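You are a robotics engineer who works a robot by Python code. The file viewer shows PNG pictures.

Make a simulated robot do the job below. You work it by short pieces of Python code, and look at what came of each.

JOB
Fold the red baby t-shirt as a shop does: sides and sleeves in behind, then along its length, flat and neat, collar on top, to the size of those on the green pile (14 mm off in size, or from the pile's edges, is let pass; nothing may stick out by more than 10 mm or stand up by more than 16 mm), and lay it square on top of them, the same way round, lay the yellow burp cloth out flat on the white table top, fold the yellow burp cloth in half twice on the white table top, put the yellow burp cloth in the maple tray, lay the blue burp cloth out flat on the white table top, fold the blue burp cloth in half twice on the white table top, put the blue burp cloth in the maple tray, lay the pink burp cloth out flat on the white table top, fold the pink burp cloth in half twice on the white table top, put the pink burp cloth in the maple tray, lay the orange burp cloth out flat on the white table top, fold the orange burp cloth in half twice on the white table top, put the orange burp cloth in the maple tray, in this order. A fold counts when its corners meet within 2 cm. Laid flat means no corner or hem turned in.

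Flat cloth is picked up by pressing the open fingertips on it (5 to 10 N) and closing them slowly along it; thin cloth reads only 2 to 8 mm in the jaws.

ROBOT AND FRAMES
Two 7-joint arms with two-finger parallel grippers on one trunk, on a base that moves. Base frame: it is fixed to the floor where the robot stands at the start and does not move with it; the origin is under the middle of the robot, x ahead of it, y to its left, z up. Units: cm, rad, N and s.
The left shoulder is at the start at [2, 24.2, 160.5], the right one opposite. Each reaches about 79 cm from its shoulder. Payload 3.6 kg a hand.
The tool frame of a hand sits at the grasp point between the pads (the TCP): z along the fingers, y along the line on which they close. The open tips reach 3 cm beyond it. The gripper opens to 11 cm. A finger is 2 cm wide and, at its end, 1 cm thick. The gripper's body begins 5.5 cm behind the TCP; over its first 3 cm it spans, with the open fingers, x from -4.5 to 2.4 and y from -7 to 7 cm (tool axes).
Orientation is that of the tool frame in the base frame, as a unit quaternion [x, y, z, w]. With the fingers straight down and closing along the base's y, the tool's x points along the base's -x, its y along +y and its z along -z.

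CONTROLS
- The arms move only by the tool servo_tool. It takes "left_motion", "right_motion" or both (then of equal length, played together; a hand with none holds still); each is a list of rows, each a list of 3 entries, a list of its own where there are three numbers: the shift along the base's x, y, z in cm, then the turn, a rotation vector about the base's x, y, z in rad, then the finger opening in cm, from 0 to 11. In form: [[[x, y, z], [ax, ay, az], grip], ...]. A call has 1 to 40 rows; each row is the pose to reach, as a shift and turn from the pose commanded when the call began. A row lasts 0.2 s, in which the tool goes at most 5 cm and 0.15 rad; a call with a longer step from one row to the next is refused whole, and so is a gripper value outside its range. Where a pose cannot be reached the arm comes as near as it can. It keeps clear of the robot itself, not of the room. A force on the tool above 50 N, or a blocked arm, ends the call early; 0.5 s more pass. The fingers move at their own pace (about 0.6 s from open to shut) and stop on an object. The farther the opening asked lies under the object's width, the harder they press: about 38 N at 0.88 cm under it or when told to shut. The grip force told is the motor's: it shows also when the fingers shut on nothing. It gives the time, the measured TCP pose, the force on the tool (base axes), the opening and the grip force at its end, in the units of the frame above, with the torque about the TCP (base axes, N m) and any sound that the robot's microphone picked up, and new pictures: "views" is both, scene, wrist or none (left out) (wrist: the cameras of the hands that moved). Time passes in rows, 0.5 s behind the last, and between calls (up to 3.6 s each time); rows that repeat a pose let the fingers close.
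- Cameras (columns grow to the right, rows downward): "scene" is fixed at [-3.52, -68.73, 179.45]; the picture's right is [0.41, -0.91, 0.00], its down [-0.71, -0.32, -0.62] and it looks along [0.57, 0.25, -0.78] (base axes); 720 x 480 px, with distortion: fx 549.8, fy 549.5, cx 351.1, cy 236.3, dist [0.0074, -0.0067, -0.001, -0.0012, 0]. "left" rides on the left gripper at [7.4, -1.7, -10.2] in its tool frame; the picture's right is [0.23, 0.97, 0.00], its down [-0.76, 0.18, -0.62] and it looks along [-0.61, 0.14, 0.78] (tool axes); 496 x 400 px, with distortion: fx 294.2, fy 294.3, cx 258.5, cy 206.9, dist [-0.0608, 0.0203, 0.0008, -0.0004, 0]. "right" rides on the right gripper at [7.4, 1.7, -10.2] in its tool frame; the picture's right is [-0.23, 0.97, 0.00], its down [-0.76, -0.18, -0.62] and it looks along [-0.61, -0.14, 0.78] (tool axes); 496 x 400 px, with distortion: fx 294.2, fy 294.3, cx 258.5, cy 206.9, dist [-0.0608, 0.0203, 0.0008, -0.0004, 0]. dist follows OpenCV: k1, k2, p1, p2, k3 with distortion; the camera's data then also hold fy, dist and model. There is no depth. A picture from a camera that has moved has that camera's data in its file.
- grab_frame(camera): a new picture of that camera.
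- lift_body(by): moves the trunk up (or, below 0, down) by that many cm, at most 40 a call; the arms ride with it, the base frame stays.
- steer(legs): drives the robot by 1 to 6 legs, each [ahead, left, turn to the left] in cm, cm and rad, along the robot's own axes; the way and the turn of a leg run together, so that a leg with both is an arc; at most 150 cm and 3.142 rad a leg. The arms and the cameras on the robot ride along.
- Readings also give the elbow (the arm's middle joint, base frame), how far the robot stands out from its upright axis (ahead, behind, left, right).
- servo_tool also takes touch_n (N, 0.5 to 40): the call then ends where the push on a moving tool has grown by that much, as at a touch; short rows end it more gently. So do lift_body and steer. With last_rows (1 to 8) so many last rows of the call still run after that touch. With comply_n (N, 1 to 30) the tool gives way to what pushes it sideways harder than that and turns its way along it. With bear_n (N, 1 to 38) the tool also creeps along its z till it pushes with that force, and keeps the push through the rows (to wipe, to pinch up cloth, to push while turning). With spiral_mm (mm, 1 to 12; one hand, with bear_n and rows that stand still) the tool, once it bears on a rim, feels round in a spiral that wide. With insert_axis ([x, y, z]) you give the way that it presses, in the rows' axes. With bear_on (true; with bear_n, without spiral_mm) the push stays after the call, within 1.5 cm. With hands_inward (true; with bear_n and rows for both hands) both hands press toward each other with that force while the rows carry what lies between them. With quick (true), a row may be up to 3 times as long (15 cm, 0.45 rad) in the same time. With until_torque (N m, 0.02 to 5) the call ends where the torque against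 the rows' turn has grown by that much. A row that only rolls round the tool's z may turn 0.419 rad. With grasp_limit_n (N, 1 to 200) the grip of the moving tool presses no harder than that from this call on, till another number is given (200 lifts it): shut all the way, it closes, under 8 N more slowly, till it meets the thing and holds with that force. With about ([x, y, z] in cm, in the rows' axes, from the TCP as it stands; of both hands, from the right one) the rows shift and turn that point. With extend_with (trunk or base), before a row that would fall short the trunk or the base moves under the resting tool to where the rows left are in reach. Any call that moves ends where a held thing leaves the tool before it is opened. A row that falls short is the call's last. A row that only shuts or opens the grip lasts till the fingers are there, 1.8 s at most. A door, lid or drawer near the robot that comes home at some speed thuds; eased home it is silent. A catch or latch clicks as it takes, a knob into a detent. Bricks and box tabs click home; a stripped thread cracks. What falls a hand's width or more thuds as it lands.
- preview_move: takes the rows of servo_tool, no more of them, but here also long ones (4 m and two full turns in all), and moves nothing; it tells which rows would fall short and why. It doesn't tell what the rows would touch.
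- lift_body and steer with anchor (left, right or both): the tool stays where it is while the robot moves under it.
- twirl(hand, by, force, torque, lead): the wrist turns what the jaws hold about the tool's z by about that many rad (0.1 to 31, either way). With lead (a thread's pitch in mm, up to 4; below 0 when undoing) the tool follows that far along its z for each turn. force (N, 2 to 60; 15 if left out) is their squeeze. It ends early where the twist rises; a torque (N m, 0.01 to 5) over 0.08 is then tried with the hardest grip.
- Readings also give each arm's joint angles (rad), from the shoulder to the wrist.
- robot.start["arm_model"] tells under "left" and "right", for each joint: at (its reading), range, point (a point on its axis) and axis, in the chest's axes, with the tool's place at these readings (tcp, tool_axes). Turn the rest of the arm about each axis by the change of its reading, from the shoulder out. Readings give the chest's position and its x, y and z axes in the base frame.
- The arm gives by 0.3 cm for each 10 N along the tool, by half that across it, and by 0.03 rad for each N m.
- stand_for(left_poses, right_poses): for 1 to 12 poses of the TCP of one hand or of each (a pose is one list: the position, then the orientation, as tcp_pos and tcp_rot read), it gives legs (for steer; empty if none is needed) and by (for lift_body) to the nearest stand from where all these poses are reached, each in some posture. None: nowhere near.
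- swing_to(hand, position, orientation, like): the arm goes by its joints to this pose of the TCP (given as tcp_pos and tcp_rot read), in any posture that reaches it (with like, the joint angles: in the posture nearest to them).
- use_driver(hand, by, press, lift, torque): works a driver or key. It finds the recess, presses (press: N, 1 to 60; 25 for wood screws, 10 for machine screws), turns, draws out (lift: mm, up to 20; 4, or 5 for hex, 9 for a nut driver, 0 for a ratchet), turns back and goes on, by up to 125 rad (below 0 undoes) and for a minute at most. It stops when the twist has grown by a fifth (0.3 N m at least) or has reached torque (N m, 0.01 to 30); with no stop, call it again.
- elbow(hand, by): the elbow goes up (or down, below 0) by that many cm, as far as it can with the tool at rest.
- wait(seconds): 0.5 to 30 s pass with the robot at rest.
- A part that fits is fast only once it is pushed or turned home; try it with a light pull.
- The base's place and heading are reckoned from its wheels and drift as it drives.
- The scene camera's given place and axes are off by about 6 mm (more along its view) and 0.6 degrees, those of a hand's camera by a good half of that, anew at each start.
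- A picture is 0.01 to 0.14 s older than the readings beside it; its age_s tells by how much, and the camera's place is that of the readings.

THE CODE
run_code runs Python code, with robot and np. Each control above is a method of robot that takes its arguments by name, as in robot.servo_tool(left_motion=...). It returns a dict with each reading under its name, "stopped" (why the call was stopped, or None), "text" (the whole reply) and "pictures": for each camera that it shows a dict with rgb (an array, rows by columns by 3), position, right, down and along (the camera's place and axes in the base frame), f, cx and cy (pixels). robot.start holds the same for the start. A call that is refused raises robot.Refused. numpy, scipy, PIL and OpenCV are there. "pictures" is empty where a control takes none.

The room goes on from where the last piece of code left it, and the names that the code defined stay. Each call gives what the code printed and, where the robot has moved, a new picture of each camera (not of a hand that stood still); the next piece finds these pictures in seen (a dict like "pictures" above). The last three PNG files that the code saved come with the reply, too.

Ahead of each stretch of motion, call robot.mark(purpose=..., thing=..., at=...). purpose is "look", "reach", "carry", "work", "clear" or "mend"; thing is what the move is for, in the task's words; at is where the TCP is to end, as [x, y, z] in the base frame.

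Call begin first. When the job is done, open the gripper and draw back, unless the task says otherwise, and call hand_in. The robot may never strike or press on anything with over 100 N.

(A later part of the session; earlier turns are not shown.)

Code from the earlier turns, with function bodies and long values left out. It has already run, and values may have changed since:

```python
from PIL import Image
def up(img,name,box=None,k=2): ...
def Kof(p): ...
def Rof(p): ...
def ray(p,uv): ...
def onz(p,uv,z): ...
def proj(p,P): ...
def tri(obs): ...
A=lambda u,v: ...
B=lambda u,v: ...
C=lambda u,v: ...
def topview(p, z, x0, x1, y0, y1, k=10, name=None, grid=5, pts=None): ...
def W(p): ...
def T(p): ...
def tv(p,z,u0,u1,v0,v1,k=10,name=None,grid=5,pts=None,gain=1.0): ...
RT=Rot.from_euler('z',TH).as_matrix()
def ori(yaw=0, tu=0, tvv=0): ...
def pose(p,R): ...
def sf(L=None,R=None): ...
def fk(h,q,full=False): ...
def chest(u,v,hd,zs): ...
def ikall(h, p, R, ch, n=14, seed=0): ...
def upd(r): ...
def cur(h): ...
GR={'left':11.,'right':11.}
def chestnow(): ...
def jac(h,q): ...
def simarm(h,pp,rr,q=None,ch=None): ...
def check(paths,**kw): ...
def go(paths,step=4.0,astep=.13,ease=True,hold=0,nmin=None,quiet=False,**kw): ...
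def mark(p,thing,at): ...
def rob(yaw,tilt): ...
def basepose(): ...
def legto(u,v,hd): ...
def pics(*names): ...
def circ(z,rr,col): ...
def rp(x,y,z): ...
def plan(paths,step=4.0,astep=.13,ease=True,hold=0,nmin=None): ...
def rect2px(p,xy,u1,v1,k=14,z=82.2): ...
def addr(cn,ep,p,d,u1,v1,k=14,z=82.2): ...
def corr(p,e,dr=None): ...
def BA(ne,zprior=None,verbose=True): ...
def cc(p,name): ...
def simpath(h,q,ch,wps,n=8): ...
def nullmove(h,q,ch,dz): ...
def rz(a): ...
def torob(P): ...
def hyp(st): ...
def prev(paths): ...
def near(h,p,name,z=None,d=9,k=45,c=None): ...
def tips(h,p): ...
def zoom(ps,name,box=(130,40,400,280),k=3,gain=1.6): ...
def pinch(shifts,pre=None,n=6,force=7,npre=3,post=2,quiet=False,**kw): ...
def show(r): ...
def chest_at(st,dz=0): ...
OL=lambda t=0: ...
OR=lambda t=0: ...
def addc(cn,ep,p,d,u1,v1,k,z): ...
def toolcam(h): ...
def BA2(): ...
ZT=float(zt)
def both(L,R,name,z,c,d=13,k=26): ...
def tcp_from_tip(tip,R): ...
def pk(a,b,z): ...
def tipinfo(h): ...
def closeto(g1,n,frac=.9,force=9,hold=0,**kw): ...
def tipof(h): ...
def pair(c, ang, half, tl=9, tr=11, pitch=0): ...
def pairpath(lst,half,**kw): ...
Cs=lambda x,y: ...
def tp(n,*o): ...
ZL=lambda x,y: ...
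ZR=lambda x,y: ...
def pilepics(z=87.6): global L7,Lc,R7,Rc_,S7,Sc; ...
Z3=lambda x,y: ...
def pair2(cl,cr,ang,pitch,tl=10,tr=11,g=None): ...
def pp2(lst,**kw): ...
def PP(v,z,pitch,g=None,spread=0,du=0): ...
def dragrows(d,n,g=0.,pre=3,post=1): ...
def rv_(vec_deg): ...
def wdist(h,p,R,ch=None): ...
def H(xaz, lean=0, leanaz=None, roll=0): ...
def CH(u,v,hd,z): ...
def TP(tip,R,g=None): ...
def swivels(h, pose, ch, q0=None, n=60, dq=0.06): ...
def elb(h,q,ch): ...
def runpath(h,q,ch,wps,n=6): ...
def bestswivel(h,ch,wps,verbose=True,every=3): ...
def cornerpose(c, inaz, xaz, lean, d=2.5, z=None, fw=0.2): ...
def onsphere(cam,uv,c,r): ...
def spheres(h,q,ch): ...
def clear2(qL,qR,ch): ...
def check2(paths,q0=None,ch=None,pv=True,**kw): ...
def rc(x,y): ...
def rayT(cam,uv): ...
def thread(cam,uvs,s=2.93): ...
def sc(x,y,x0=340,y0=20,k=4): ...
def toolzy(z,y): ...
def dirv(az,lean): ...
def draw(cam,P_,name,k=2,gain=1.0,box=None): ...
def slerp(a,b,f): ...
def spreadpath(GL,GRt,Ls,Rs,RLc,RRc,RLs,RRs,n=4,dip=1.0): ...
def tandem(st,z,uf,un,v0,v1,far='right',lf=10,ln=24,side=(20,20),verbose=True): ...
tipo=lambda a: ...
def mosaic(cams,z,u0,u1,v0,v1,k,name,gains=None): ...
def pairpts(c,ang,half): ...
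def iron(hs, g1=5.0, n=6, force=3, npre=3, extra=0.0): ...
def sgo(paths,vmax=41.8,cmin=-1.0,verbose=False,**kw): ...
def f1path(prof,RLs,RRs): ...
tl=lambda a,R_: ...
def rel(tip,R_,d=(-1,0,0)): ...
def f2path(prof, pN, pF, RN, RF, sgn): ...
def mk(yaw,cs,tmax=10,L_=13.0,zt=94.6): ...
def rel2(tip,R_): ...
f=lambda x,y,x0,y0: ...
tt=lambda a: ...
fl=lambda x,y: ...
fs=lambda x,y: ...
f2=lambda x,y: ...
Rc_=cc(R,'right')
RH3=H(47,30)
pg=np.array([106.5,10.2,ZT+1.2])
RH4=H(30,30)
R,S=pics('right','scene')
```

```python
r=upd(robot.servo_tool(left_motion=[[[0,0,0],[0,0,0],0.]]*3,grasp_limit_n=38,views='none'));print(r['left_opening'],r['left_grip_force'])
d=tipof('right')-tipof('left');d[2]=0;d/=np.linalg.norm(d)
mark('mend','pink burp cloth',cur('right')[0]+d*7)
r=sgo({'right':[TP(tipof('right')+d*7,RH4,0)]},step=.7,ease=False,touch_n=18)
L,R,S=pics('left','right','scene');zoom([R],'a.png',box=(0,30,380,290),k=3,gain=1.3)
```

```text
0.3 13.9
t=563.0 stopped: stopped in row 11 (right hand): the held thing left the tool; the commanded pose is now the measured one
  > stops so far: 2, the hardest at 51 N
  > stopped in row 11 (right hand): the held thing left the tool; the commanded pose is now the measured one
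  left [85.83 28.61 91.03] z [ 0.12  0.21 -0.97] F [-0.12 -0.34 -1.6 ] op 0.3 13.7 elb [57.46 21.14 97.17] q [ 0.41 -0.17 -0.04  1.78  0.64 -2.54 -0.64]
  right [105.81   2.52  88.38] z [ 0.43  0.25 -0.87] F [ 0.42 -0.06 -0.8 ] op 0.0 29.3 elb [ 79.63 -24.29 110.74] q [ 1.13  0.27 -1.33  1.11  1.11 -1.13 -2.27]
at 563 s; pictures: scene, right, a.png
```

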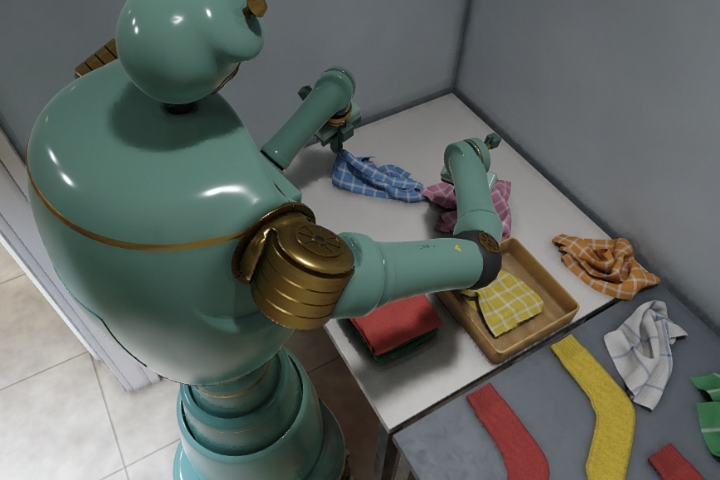

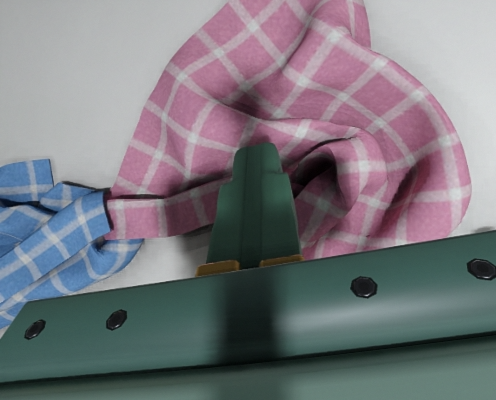

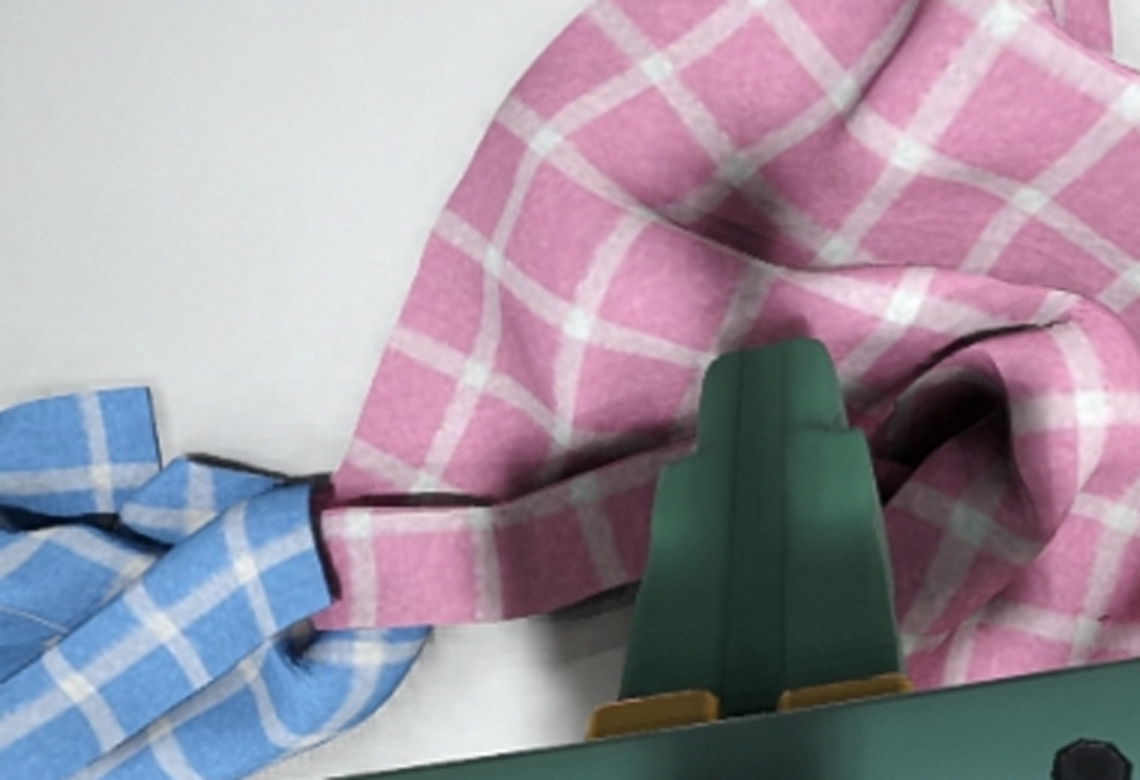

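```python
Rc_=cc(R,'right')
a=tv(Rc_,ZT+1.3,92,116,-6,22,28,None,grid=2,gain=1.3);b=tv(cc(S,'scene'),ZT+1.3,92,116,-6,22,28,None,grid=2,gain=1.3)
Image.fromarray(np.hstack([a,b])).save('a.png')
up(S['rgb'],'b.png',box=(390,160,470,220),k=12)
print(tipof('right'),tipof('left'))
```

```text
[107.1    3.26  85.77] [86.18 29.25 88.12]
at 563 s; pictures: a.png, b.png
```

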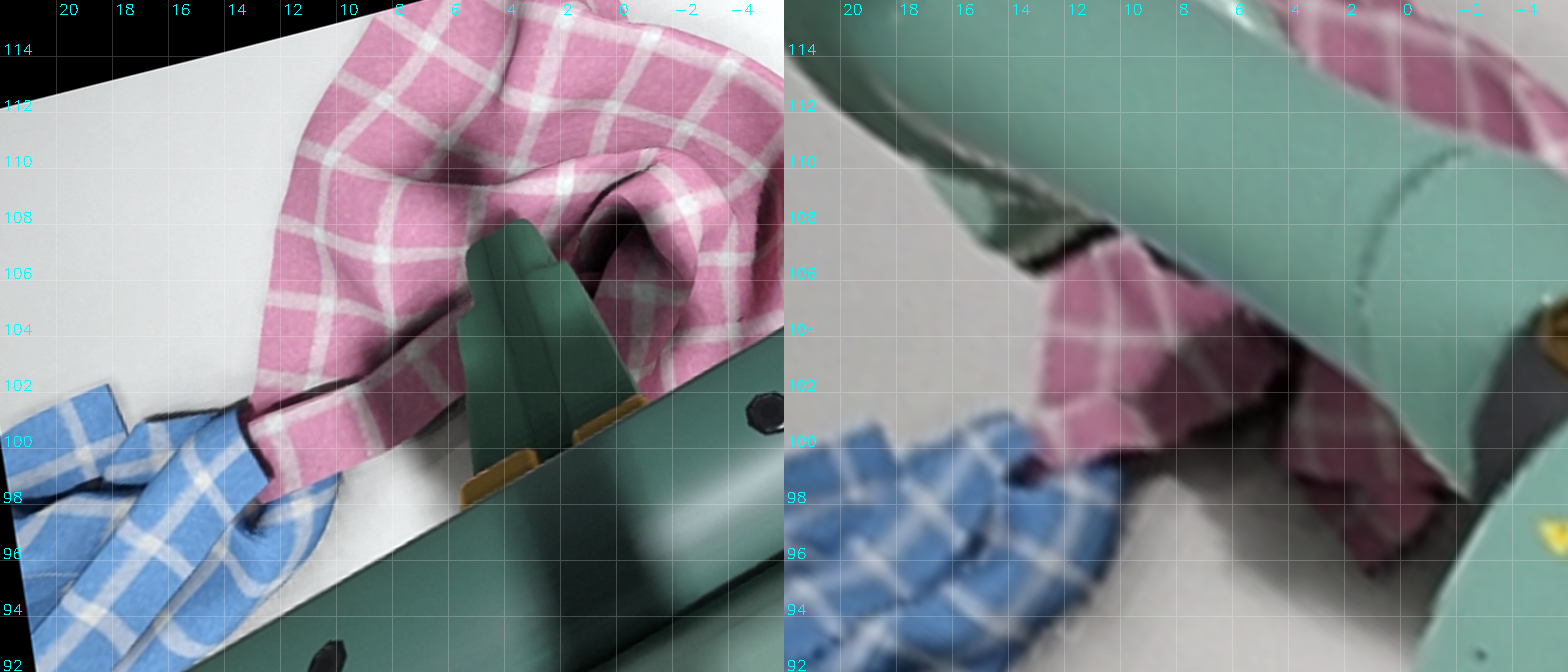

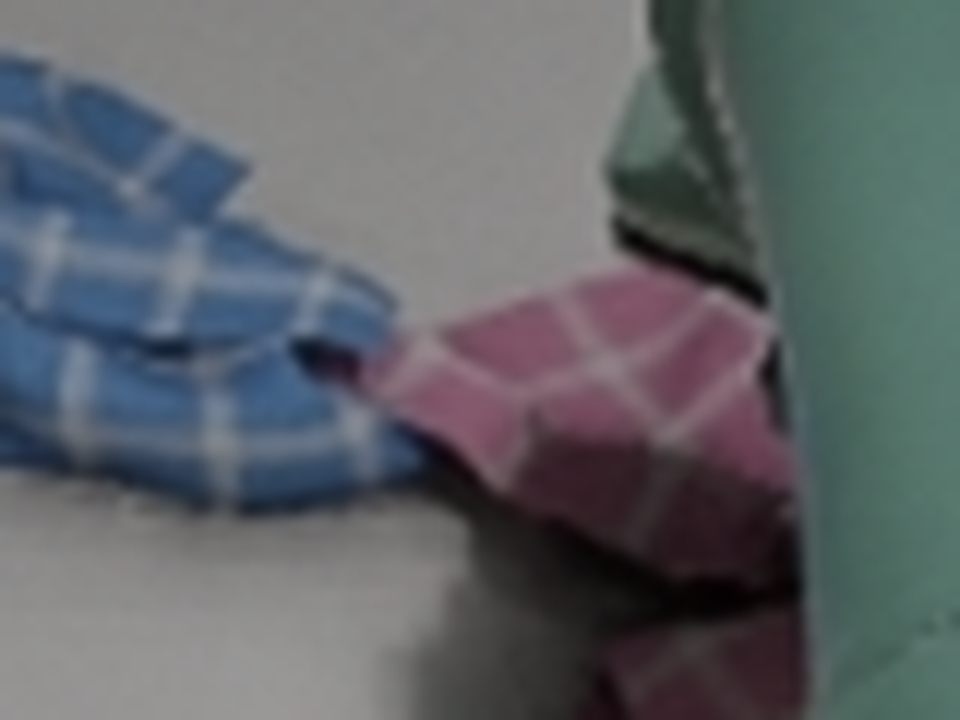

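```python
RLh=H(100,40,20)
wl=[TP([89,26,98],slerp(cur('left')[1],RLh,.5),0),TP([94,21,110],RLh,0)]
RW=H(60,50,75)
wr=[TP([104,2,89],slerp(cur('right')[1],RW,.5),3),TP([99,3,90],RW,6)]
mark('mend','blue burp cloth',wl[-1][0])
check2({'left':wl,'right':wr},step=2.5)
```

```text
12 rows: right hand would fall short: row 10, 11, 12 (row 10: joint 7 at its end (1 is at the shoulder); short by 0.7 cm and 0.07 rad; another posture of the arm reaches the last pose; with extend_with the robot looks for a place from which the rows are in reach)
  left q_end [ 0.68 -0.34 -0.24  2.    0.52 -2.57 -0.54] elb [ 64.4  16.5 102.9] | arm max v 36.1, elbow min z 97.4, q2min -0.34 q4min 1.80 q6 -2.60..-2.54 err 0.0
  right q_end [ 0.93  0.59 -1.13  1.46  1.65 -0.82 -3.  ] elb [ 75.6 -34.7 108.1] | arm max v 7.1, elbow min z 108.1, q2min 0.29 q4min 1.14 q6 -1.11..-0.78 err 0.0
  clearance 18.2 (19, 14) row 0
at 563 s; pictures: scene
```

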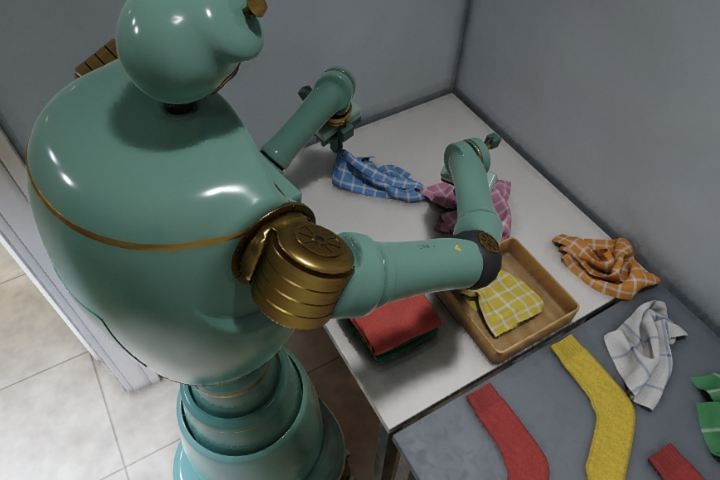

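```python
wl=[TP([91,26,99],slerp(cur('left')[1],RLh,.5),0),TP([100.5,18.5,111],RLh,0)]
RW=H(42,55)
wr=[TP([101,2,89],slerp(cur('right')[1],RW,.5),3),TP([94,6.5,88],RW,5)]
check2({'left':wl,'right':wr},step=2.5)
r=sgo({'left':wl,'right':wr},step=2.5)
L,R,S=pics('left','right','scene');zoom([R],'a.png',box=(80,0,420,240),k=4,gain=1.4);up(S['rgb'],'b.png',box=(370,70,540,250),k=5)
```

```text
14 rows: every row is in reach
  left q_end [ 0.87 -0.3  -0.28  1.69  0.51 -2.39 -0.49] elb [ 68.3  18.2 106.4] | arm max v 36.2, elbow min z 97.5, q2min -0.31 q4min 1.69 q6 -2.58..-2.39 err 0.0
  right q_end [ 0.78  0.53 -1.32  1.81  0.31 -0.95 -1.94] elb [ 72.8 -33.2 104.1] | arm max v 8.0, elbow min z 104.1, q2min 0.30 q4min 1.16 q6 -1.13..-0.95 err 0.0
  clearance 13.2 (13, 24) row 13
t=566.3 stopped: None
  > stops so far: 2, the hardest at 51 N
  left [ 98.9   17.91 113.41] z [ 0.6   0.22 -0.77] F [ 0.2 -0.1 -0.2] op 0.3 13.7 elb [ 68.53  19.42 106.59] q [ 0.88 -0.27 -0.3   1.68  0.56 -2.41 -0.45]
  right [91.91  4.91 89.66] z [ 0.61  0.55 -0.57] F [ 0.12  0.34 -0.5 ] op 5.0 0.1 elb [ 72.69 -33.21 104.06] q [ 0.78  0.52 -1.31  1.81  0.31 -0.95 -1.93]
at 568 s; pictures: scene, right, left, a.png, b.png
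```

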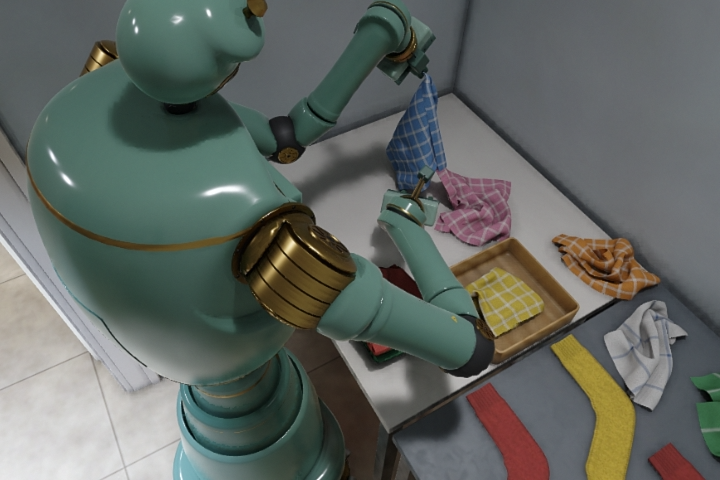

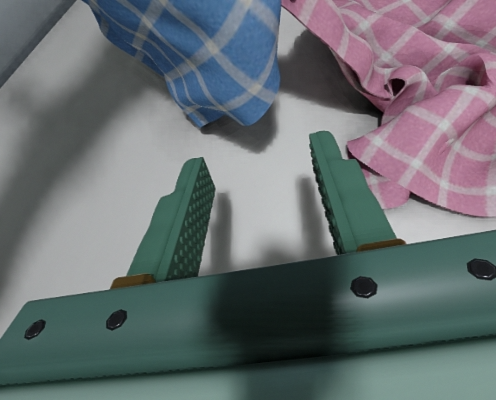

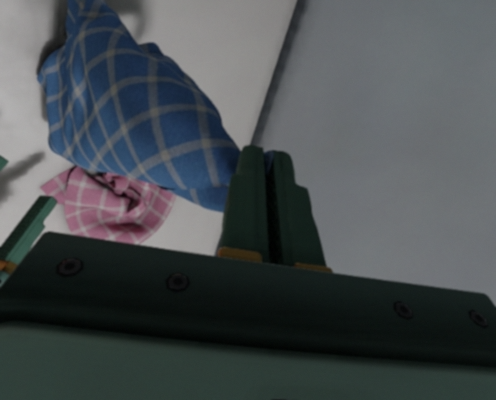

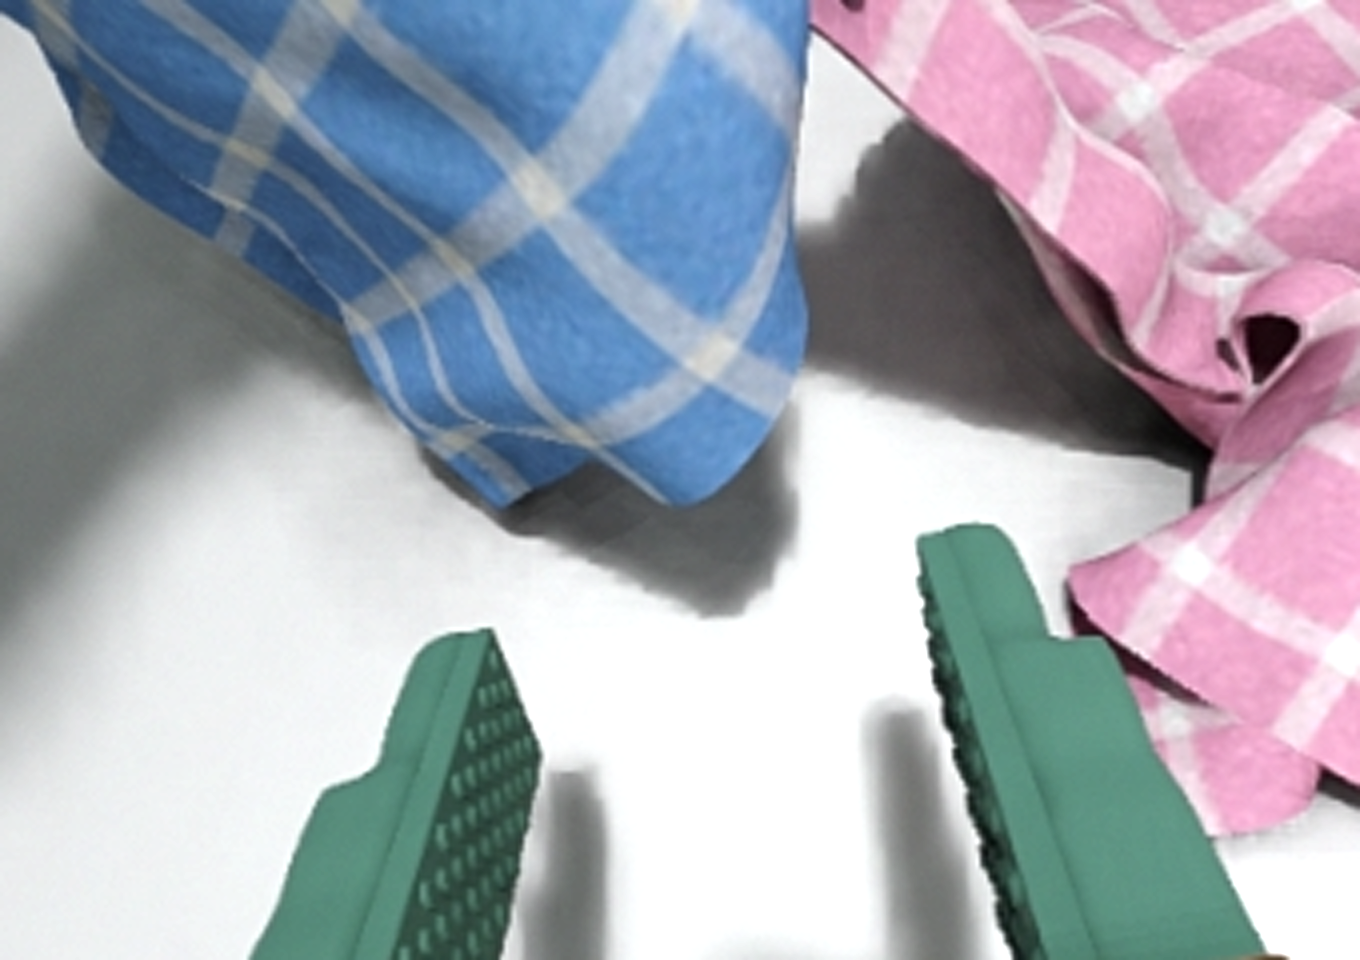

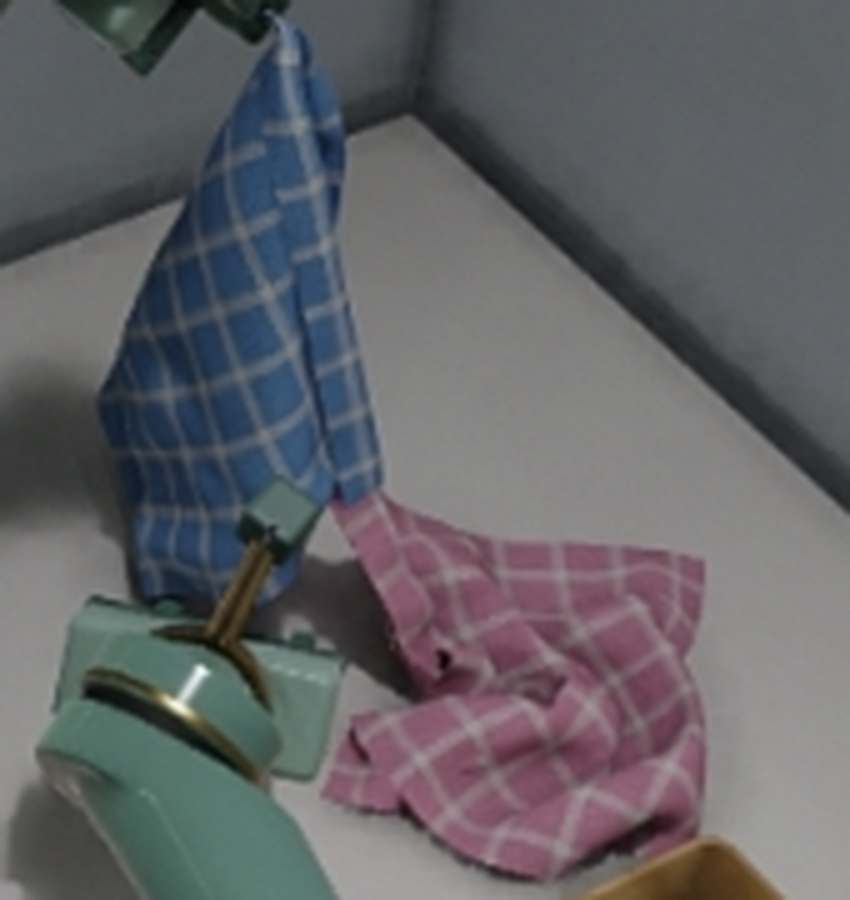

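```python
RN_=H(-75,35,25)
wr=[TP([97,5,90],slerp(cur('right')[1],RN_,.5),6),TP([102,7,89.5],RN_,7)]
check2({'right':wr},step=2.5)
r=sgo({'right':wr[:1]},step=2.5,quiet=True)
R1=pics('right')[0]
r=sgo({'right':wr[1:]},step=2.5)
R,S=pics('right','scene');zoom([R1],'a.png',box=(0,0,496,300),k=3,gain=1.4);zoom([R],'b.png',box=(100,60,400,300),k=4,gain=1.5)
```

```text
18 rows: every row is in reach
  right q_end [ 0.63 -0.07 -0.52  1.43  0.52 -1.6  -0.64] elb [ 69.3 -16.6 100.2] | arm max v 10.1, elbow min z 98.8, q2min -0.07 q4min 1.43 q6 -1.60..-0.97 err 0.0
  clearance 7.2 (13, 11) row 17
t=575.1 stopped: None
  > stops so far: 2, the hardest at 51 N
  left [ 98.89  17.93 113.39] z [ 0.6   0.22 -0.77] F [ 0.78 -0.05  0.  ] op 0.3 13.5 elb [ 68.77  19.26 106.27] q [ 0.88 -0.27 -0.3   1.68  0.56 -2.41 -0.45]
  right [100.59   6.39  92.09] z [ 0.52  0.24 -0.82] F [0.22 0.54 0.7 ] op 6.91 0.0 elb [ 69.59 -16.67 100.39] q [ 0.63 -0.07 -0.53  1.42  0.52 -1.6  -0.64]
at 575 s; pictures: scene, right, a.png, b.png
```

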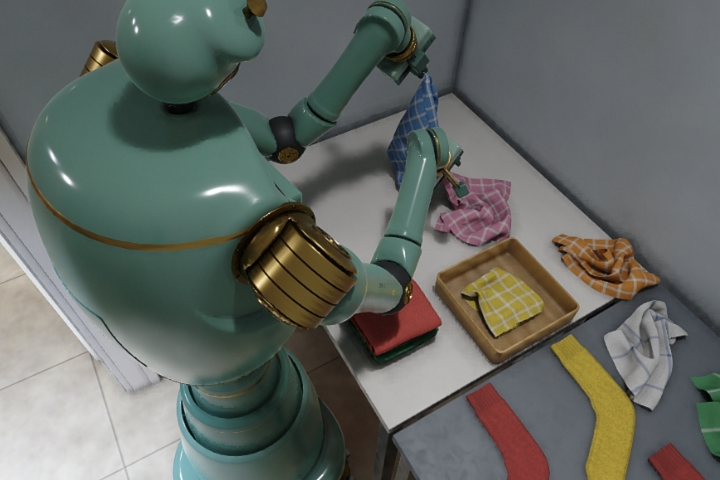

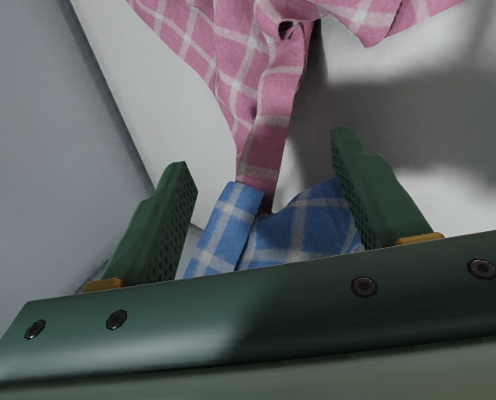

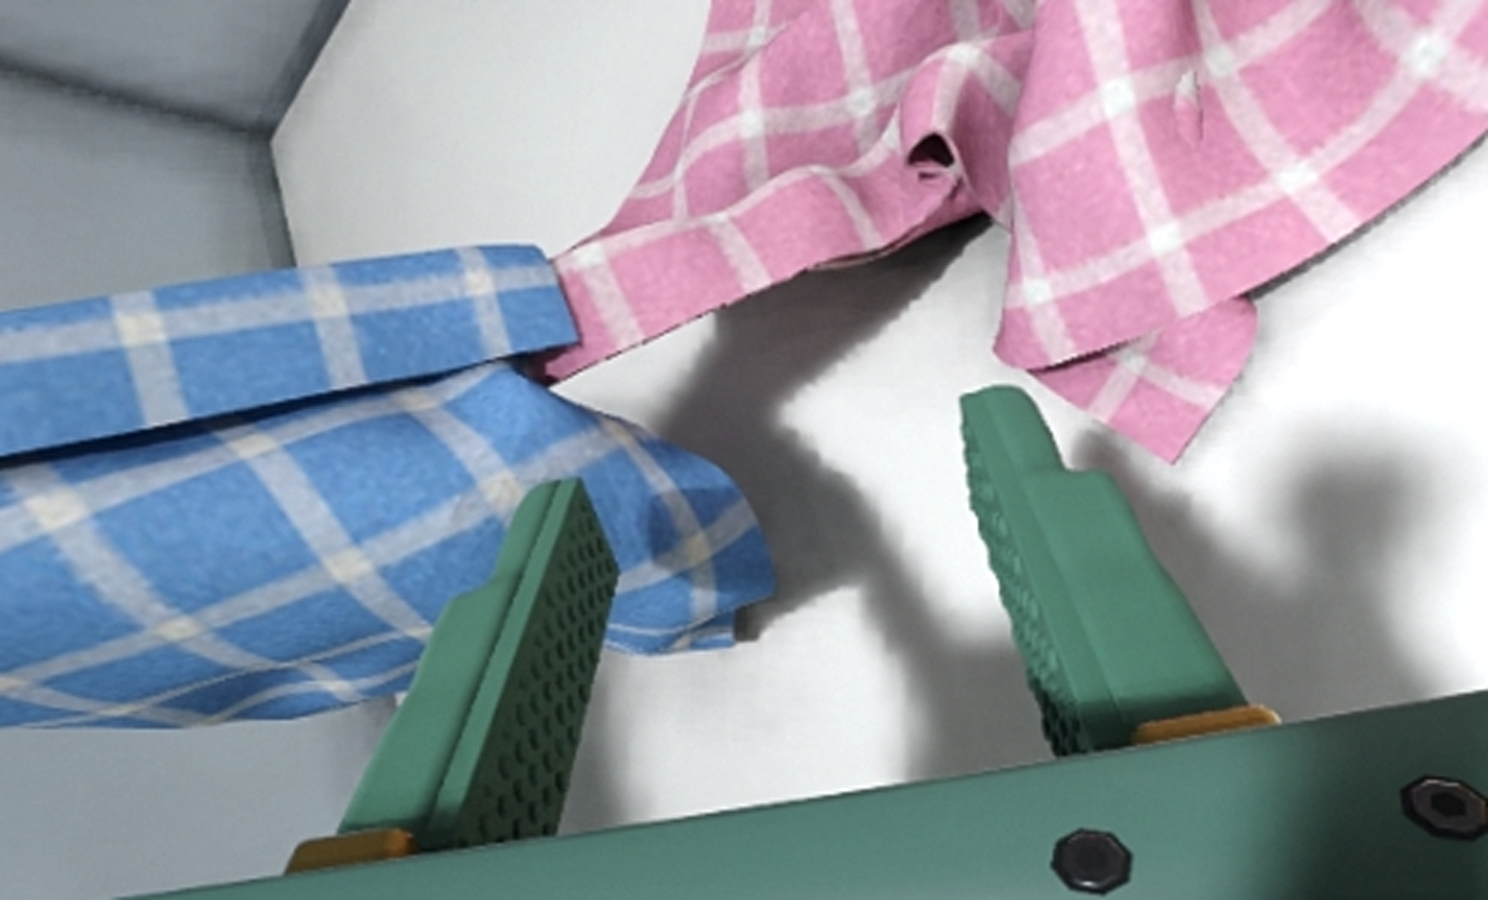

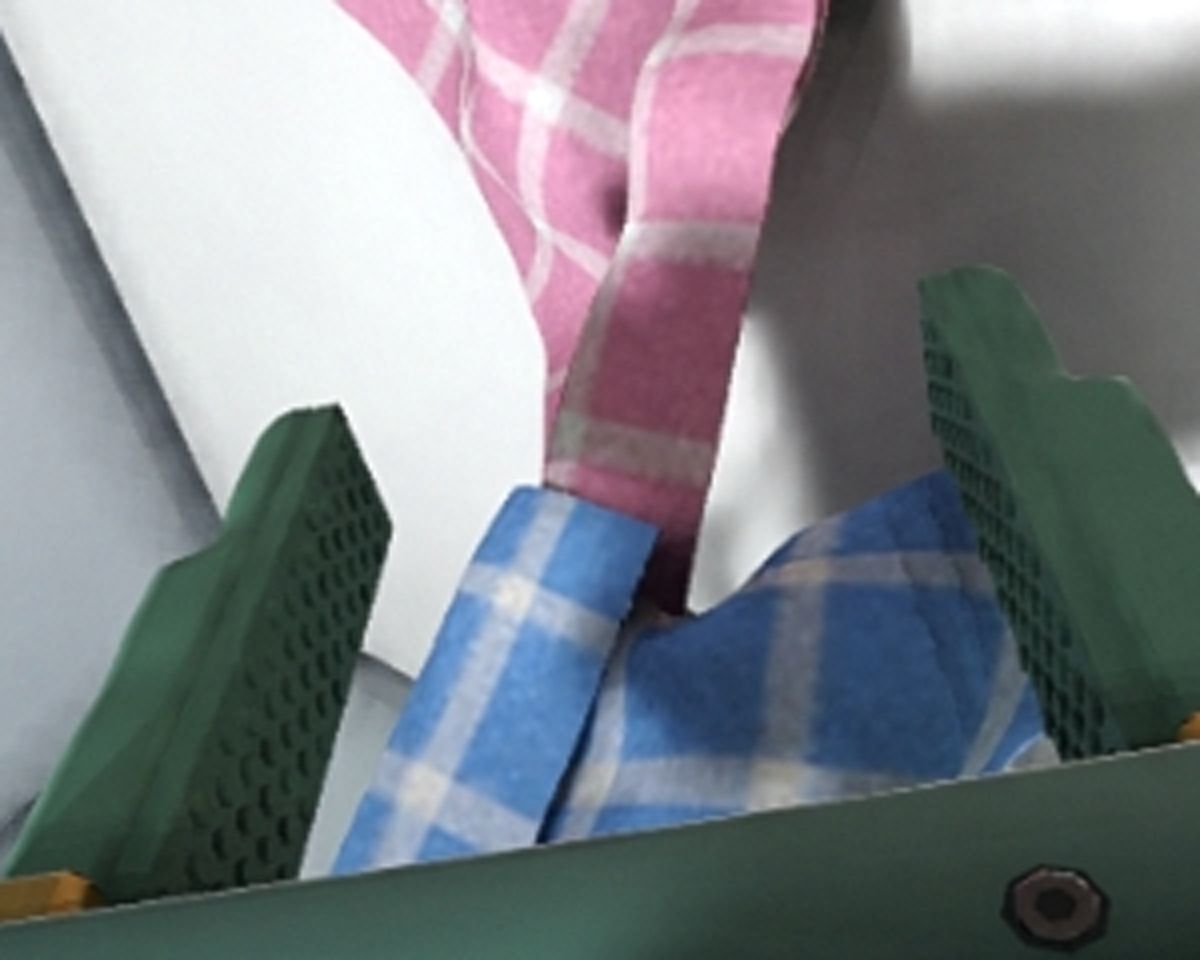

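```python
R1c,Rc_=cc(R1,'right'),cc(R,'right')
g1=lambda x,y:(x/3-.5,y/3-.5);g2=lambda x,y:(100+x/4-.5,60+y/4-.5)
s1=tp('s1 edge',(R1c,g1(637,342)),(Rc_,g2(712,460)))
s1b=tp('s1 cross',(R1c,g1(592,255)),(Rc_,g2(565,435)))
s2=tp('s2 edge',(R1c,g1(765,287)),(Rc_,g2(755,245)))
s2b=tp('s2 cross',(R1c,g1(720,218)),(Rc_,g2(628,240)))
Ap=tp('A',(R1c,g1(580,343)),(Rc_,g2(657,527)))
J=tp('J',(R1c,g1(553,384)),(Rc_,g2(688,613)))
F1=tp('far cross',(R1c,g1(750,120)),(Rc_,g2(545,98)))
F2=tp('far cross2',(R1c,g1(680,180)),(Rc_,g2(540,228)))
M=RT.T@RN_.as_matrix();print(M.round(2))
```

```text
s1 edge [102.02   9.6   87.72] [0.05, 0.05]
s1 cross [104.22   9.73  88.26] [0.12, 0.12]
s2 edge [102.68   7.54  85.31] [0.08, 0.08]
s2 cross [104.68   7.98  85.63] [0.11, 0.11]
A [102.51  10.7   88.43] [0.1, 0.1]
J [101.03  10.01  90.05] [0.08, 0.08]
far cross [109.75   9.34  80.98] [0.02, 0.02]
far cross2 [110.01  12.52  80.99] [0.2, 0.2]
[[ 0.29 -0.8   0.52]
 [-0.95 -0.18  0.24]
 [-0.1  -0.56 -0.82]]
at 575 s; pictures: none, as the robot has not moved
```

```python
pt=np.array([105.2,9.5,84.9])
r=sgo({'right':[TP([103.4,8.0,87.7],RN_,6.5),TP(pt,RN_,6.0)]},step=1.5,quiet=True)
R1=pics('right')[0]
r=upd(robot.servo_tool(right_motion=[[[0,0,0],[0,0,0],0.]]*2,views='none'));GR['right']=0.;show(r)
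R=pics('right')[0];zoom([R1,R],'a.png',box=(130,40,390,280),k=3,gain=1.5)
```

```text
t=583.0 stopped: None
  > stops so far: 2, the hardest at 51 N
  left [ 98.9   17.92 113.39] z [ 0.6   0.22 -0.77] F [ 0.16  0.12 -0.9 ] op 0.3 13.6 elb [ 68.77  19.26 106.27] q [ 0.88 -0.27 -0.3   1.68  0.56 -2.41 -0.45]
  right [103.73   8.77  87.39] z [ 0.52  0.24 -0.82] F [ 0.22 -0.46 -0.5 ] op 0.76 16.4 elb [ 71.85 -15.03 102.9 ] q [ 0.75 -0.12 -0.59  1.07  0.44 -1.3  -0.69]
at 583 s; pictures: scene, right, a.png
```

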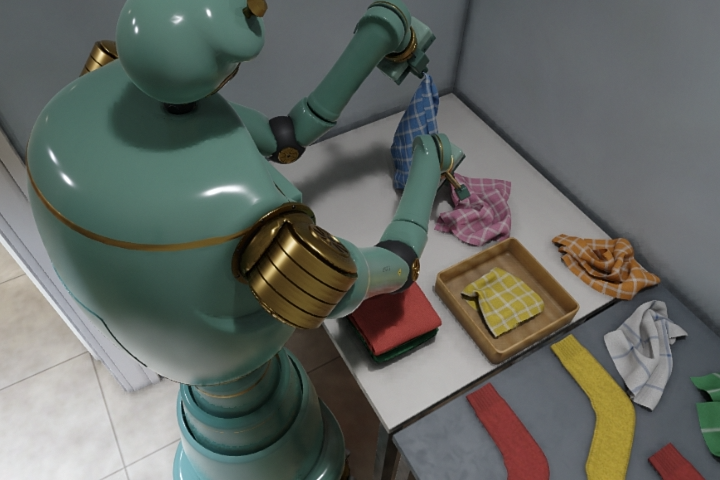

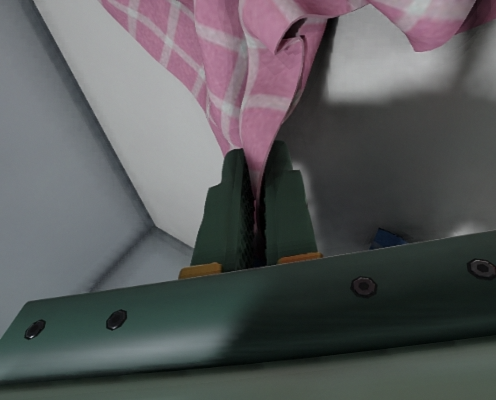

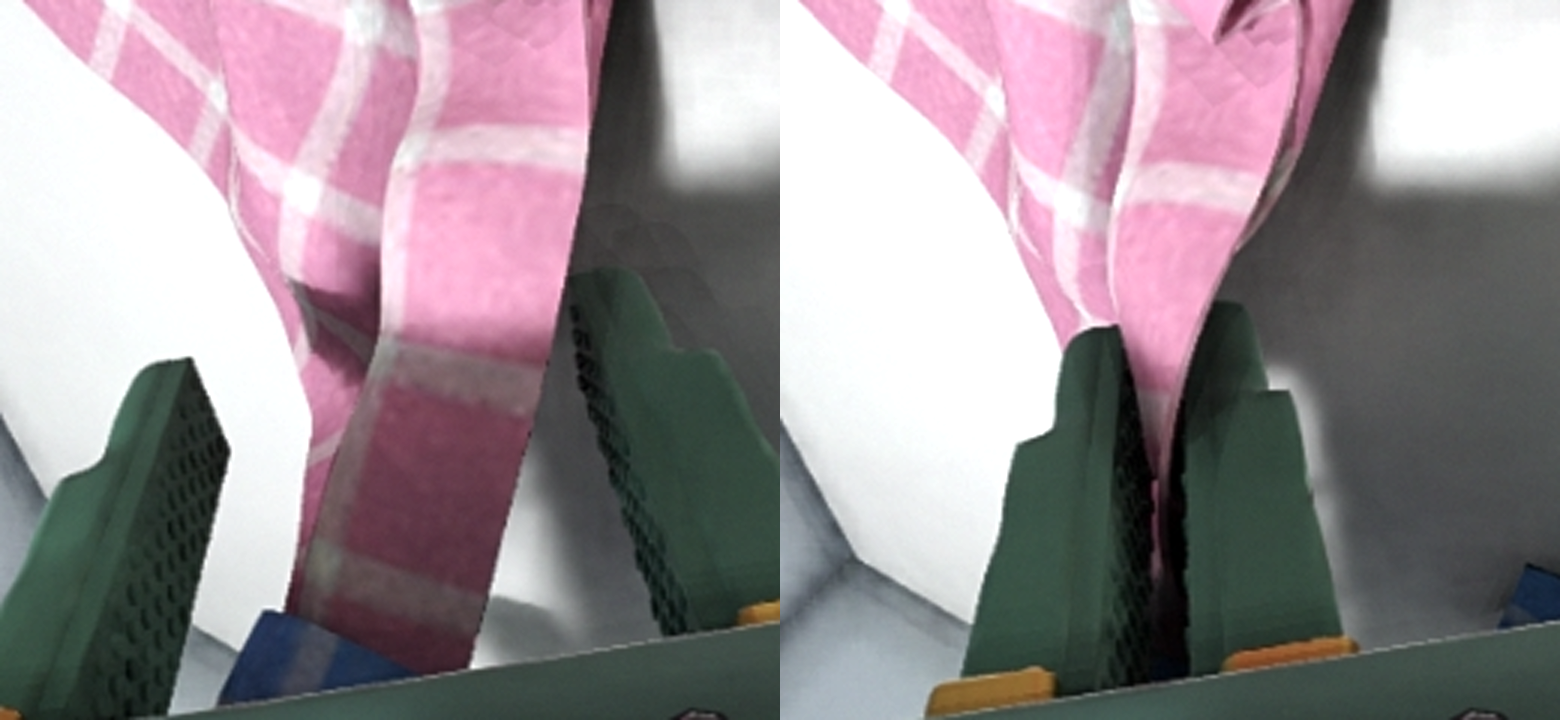

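```python
r=upd(robot.servo_tool(right_motion=[[[0,0,0],[0,0,0],.36],[[0,0,0],[0,0,0],0.],[[0,0,0],[0,0,0],0.]],views='none'));print(r['right_opening'],r['right_grip_force'])
mark('mend','blue burp cloth',cur('left')[0]+[0,1,7])
p0=tipof('left')
r=sgo({'left':[TP(p0+[0,1.5,7],RLh,0)]},step=.6,ease=False,touch_n=18)
print(tipof('left')-p0)
L,R,S=pics('left','right','scene');up(S['rgb'],'b.png',box=(370,40,540,250),k=4)
```

```text
0.76 17.1
t=592.1 stopped: stopped in row 12 (left hand): the force on the tool changed by as much as was asked; the commanded pose now lies on the row's line, as far along as the tool got
  > stops so far: 2, the hardest at 51 N
  > stopped in row 12 (left hand): the force on the tool changed by as much as was asked; the commanded pose now lies on the row's line, as far along as the tool got
  left [ 98.77  18.97 118.87] z [ 0.6   0.22 -0.77] F [ 0.71 -1.97 -7.8 ] op 0.3 13.9 elb [ 70.43  16.69 110.17] q [ 1.   -0.37 -0.17  1.67  0.58 -2.57 -0.48]
  right [103.8    9.29  88.6 ] z [ 0.52  0.26 -0.81] F [-0.34  2.48  7.6 ] op 0.79 17.9 elb [ 72.01 -14.64 102.56] q [ 0.75 -0.12 -0.58  1.1   0.45 -1.32 -0.68]
[-0.14  1.05  5.47]
at 594 s; pictures: scene, right, left, b.png
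```

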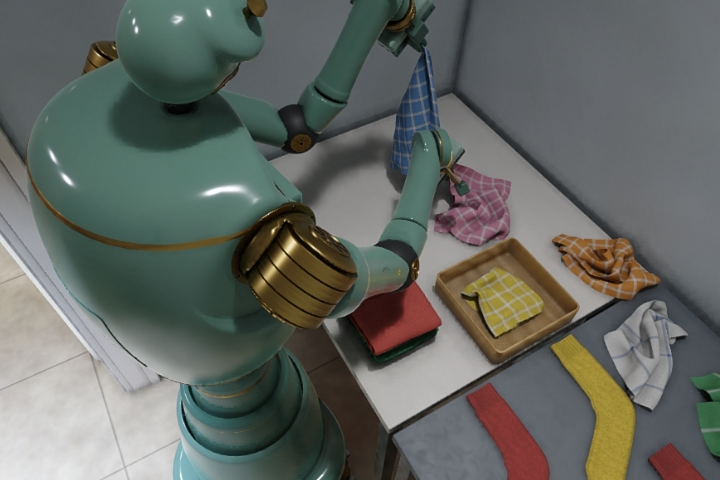

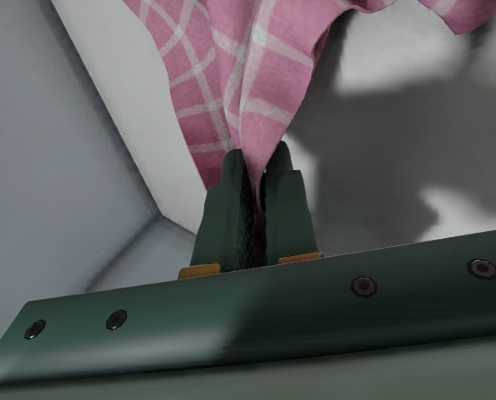

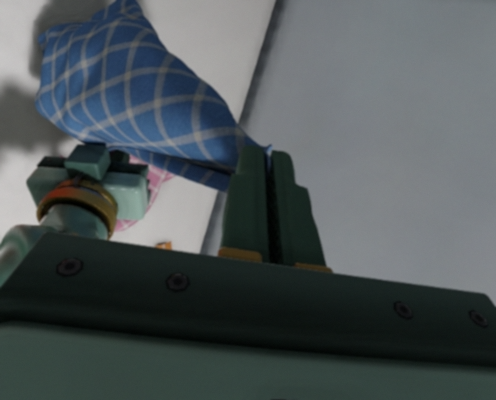

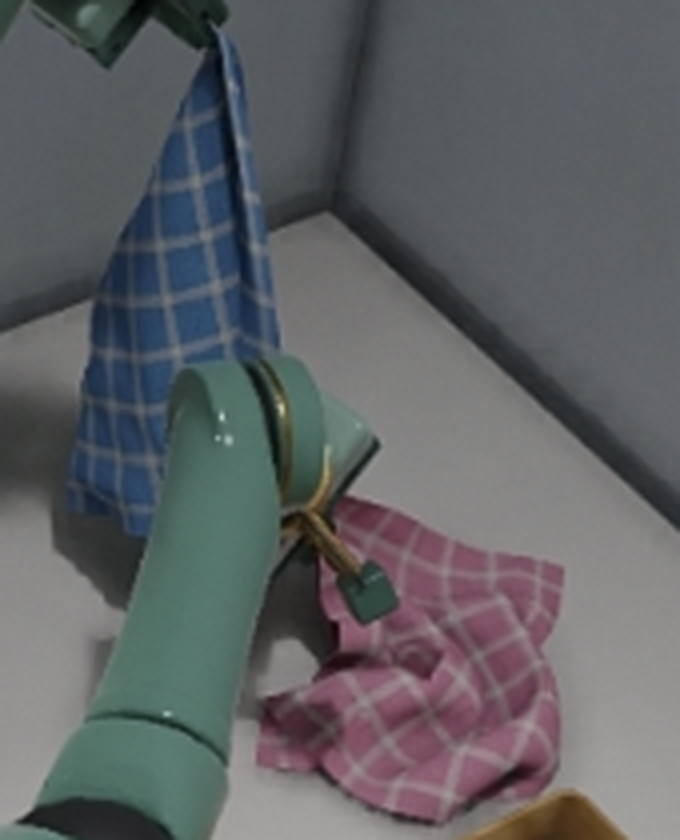

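```python
p0=tipof('left')
r=sgo({'left':[TP(p0+[0,1.0,4.5],RLh,0)]},step=.4,ease=False,touch_n=24)
print(tipof('left')-p0)
L,R,S=pics('left','right','scene');up(S['rgb'],'b.png',box=(370,20,540,250),k=4)
```

```text
t=597.9 stopped: None
  > stops so far: 2, the hardest at 51 N
  left [ 98.9   19.93 122.98] z [ 0.6   0.22 -0.77] F [  1.28  -5.27 -17.9 ] op 0.34 15.4 elb [ 71.92  15.62 113.15] q [ 1.11 -0.42 -0.08  1.62  0.57 -2.65 -0.49]
  right [103.7    9.25  89.12] z [ 0.53  0.27 -0.81] F [-0.78  5.77 17.8 ] op 0.36 37.8 elb [ 72.02 -14.6  102.53] q [ 0.75 -0.12 -0.58  1.11  0.46 -1.33 -0.68]
[0.11 0.97 4.1 ]
at 599 s; pictures: scene, right, left, b.png
```

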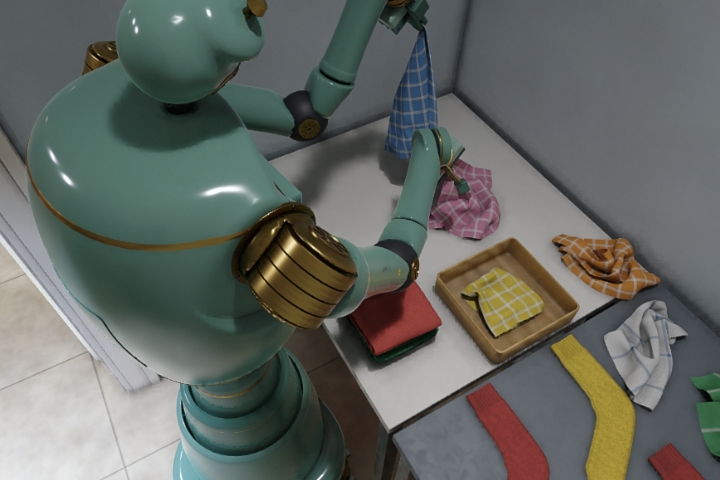

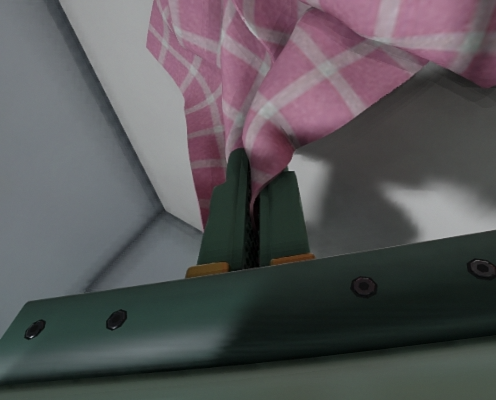

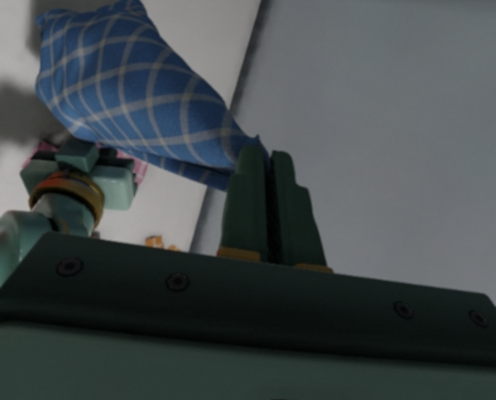

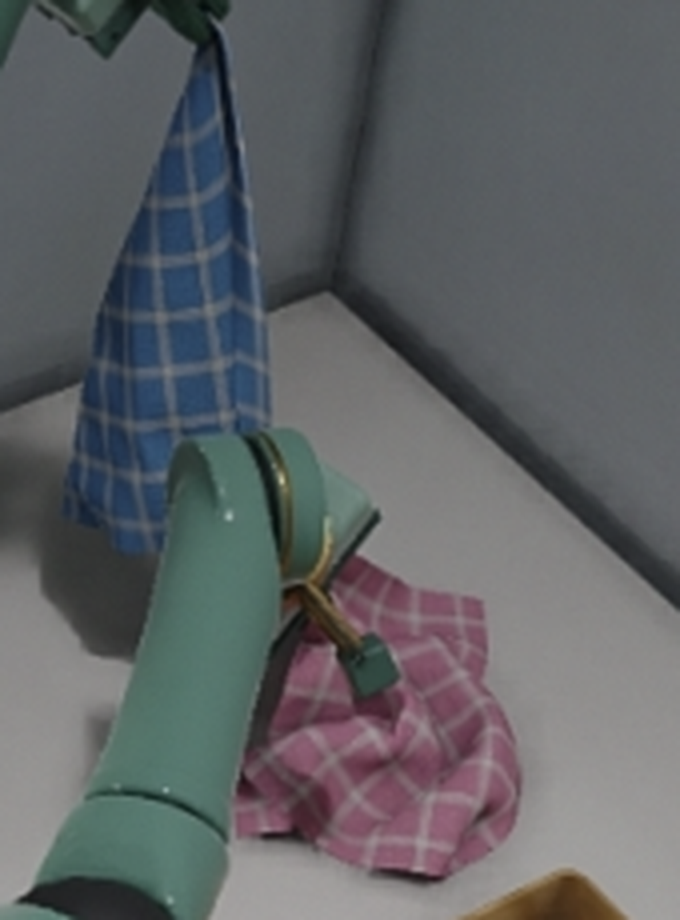

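```python
p0=tipof('right');RNc=cur('right')[1]
mark('mend','pink burp cloth',cur('right')[0]+[0,-1,-3])
rows=[[list(map(float,W(np.array([.05,-.3,-.95])*.3*i))),[0,0,0],0.] for i in range(1,10)]
r=upd(robot.servo_tool(right_motion=rows,touch_n=17,views='none'));show(r)
print(tipof('right')-p0)
L,R,S=pics('left','right','scene');up(S['rgb'],'b.png',box=(370,20,540,250),k=4)
```

```text
t=602.6 stopped: stopped in row 9 (left hand): the held thing left the tool; the commanded pose is now the measured one
  > stops so far: 2, the hardest at 51 N
  > stopped in row 9 (left hand): the held thing left the tool; the commanded pose is now the measured one
  left [ 98.71  20.07 123.77] z [ 0.61  0.22 -0.76] F [-0.3 -0.6 -0.6] op 0.0 0.2 elb [ 71.98  15.84 113.44] q [ 1.13 -0.43 -0.07  1.63  0.57 -2.66 -0.49]
  right [103.77   8.25  85.69] z [ 0.53  0.25 -0.81] F [ 0.24 -0.32 -0.4 ] op 0.22 37.5 elb [ 71.66 -15.36 102.51] q [ 0.74 -0.1  -0.61  1.04  0.42 -1.22 -0.71]
[ 0.07 -1.05 -3.45]
at 603 s; pictures: scene, right, left, b.png
```

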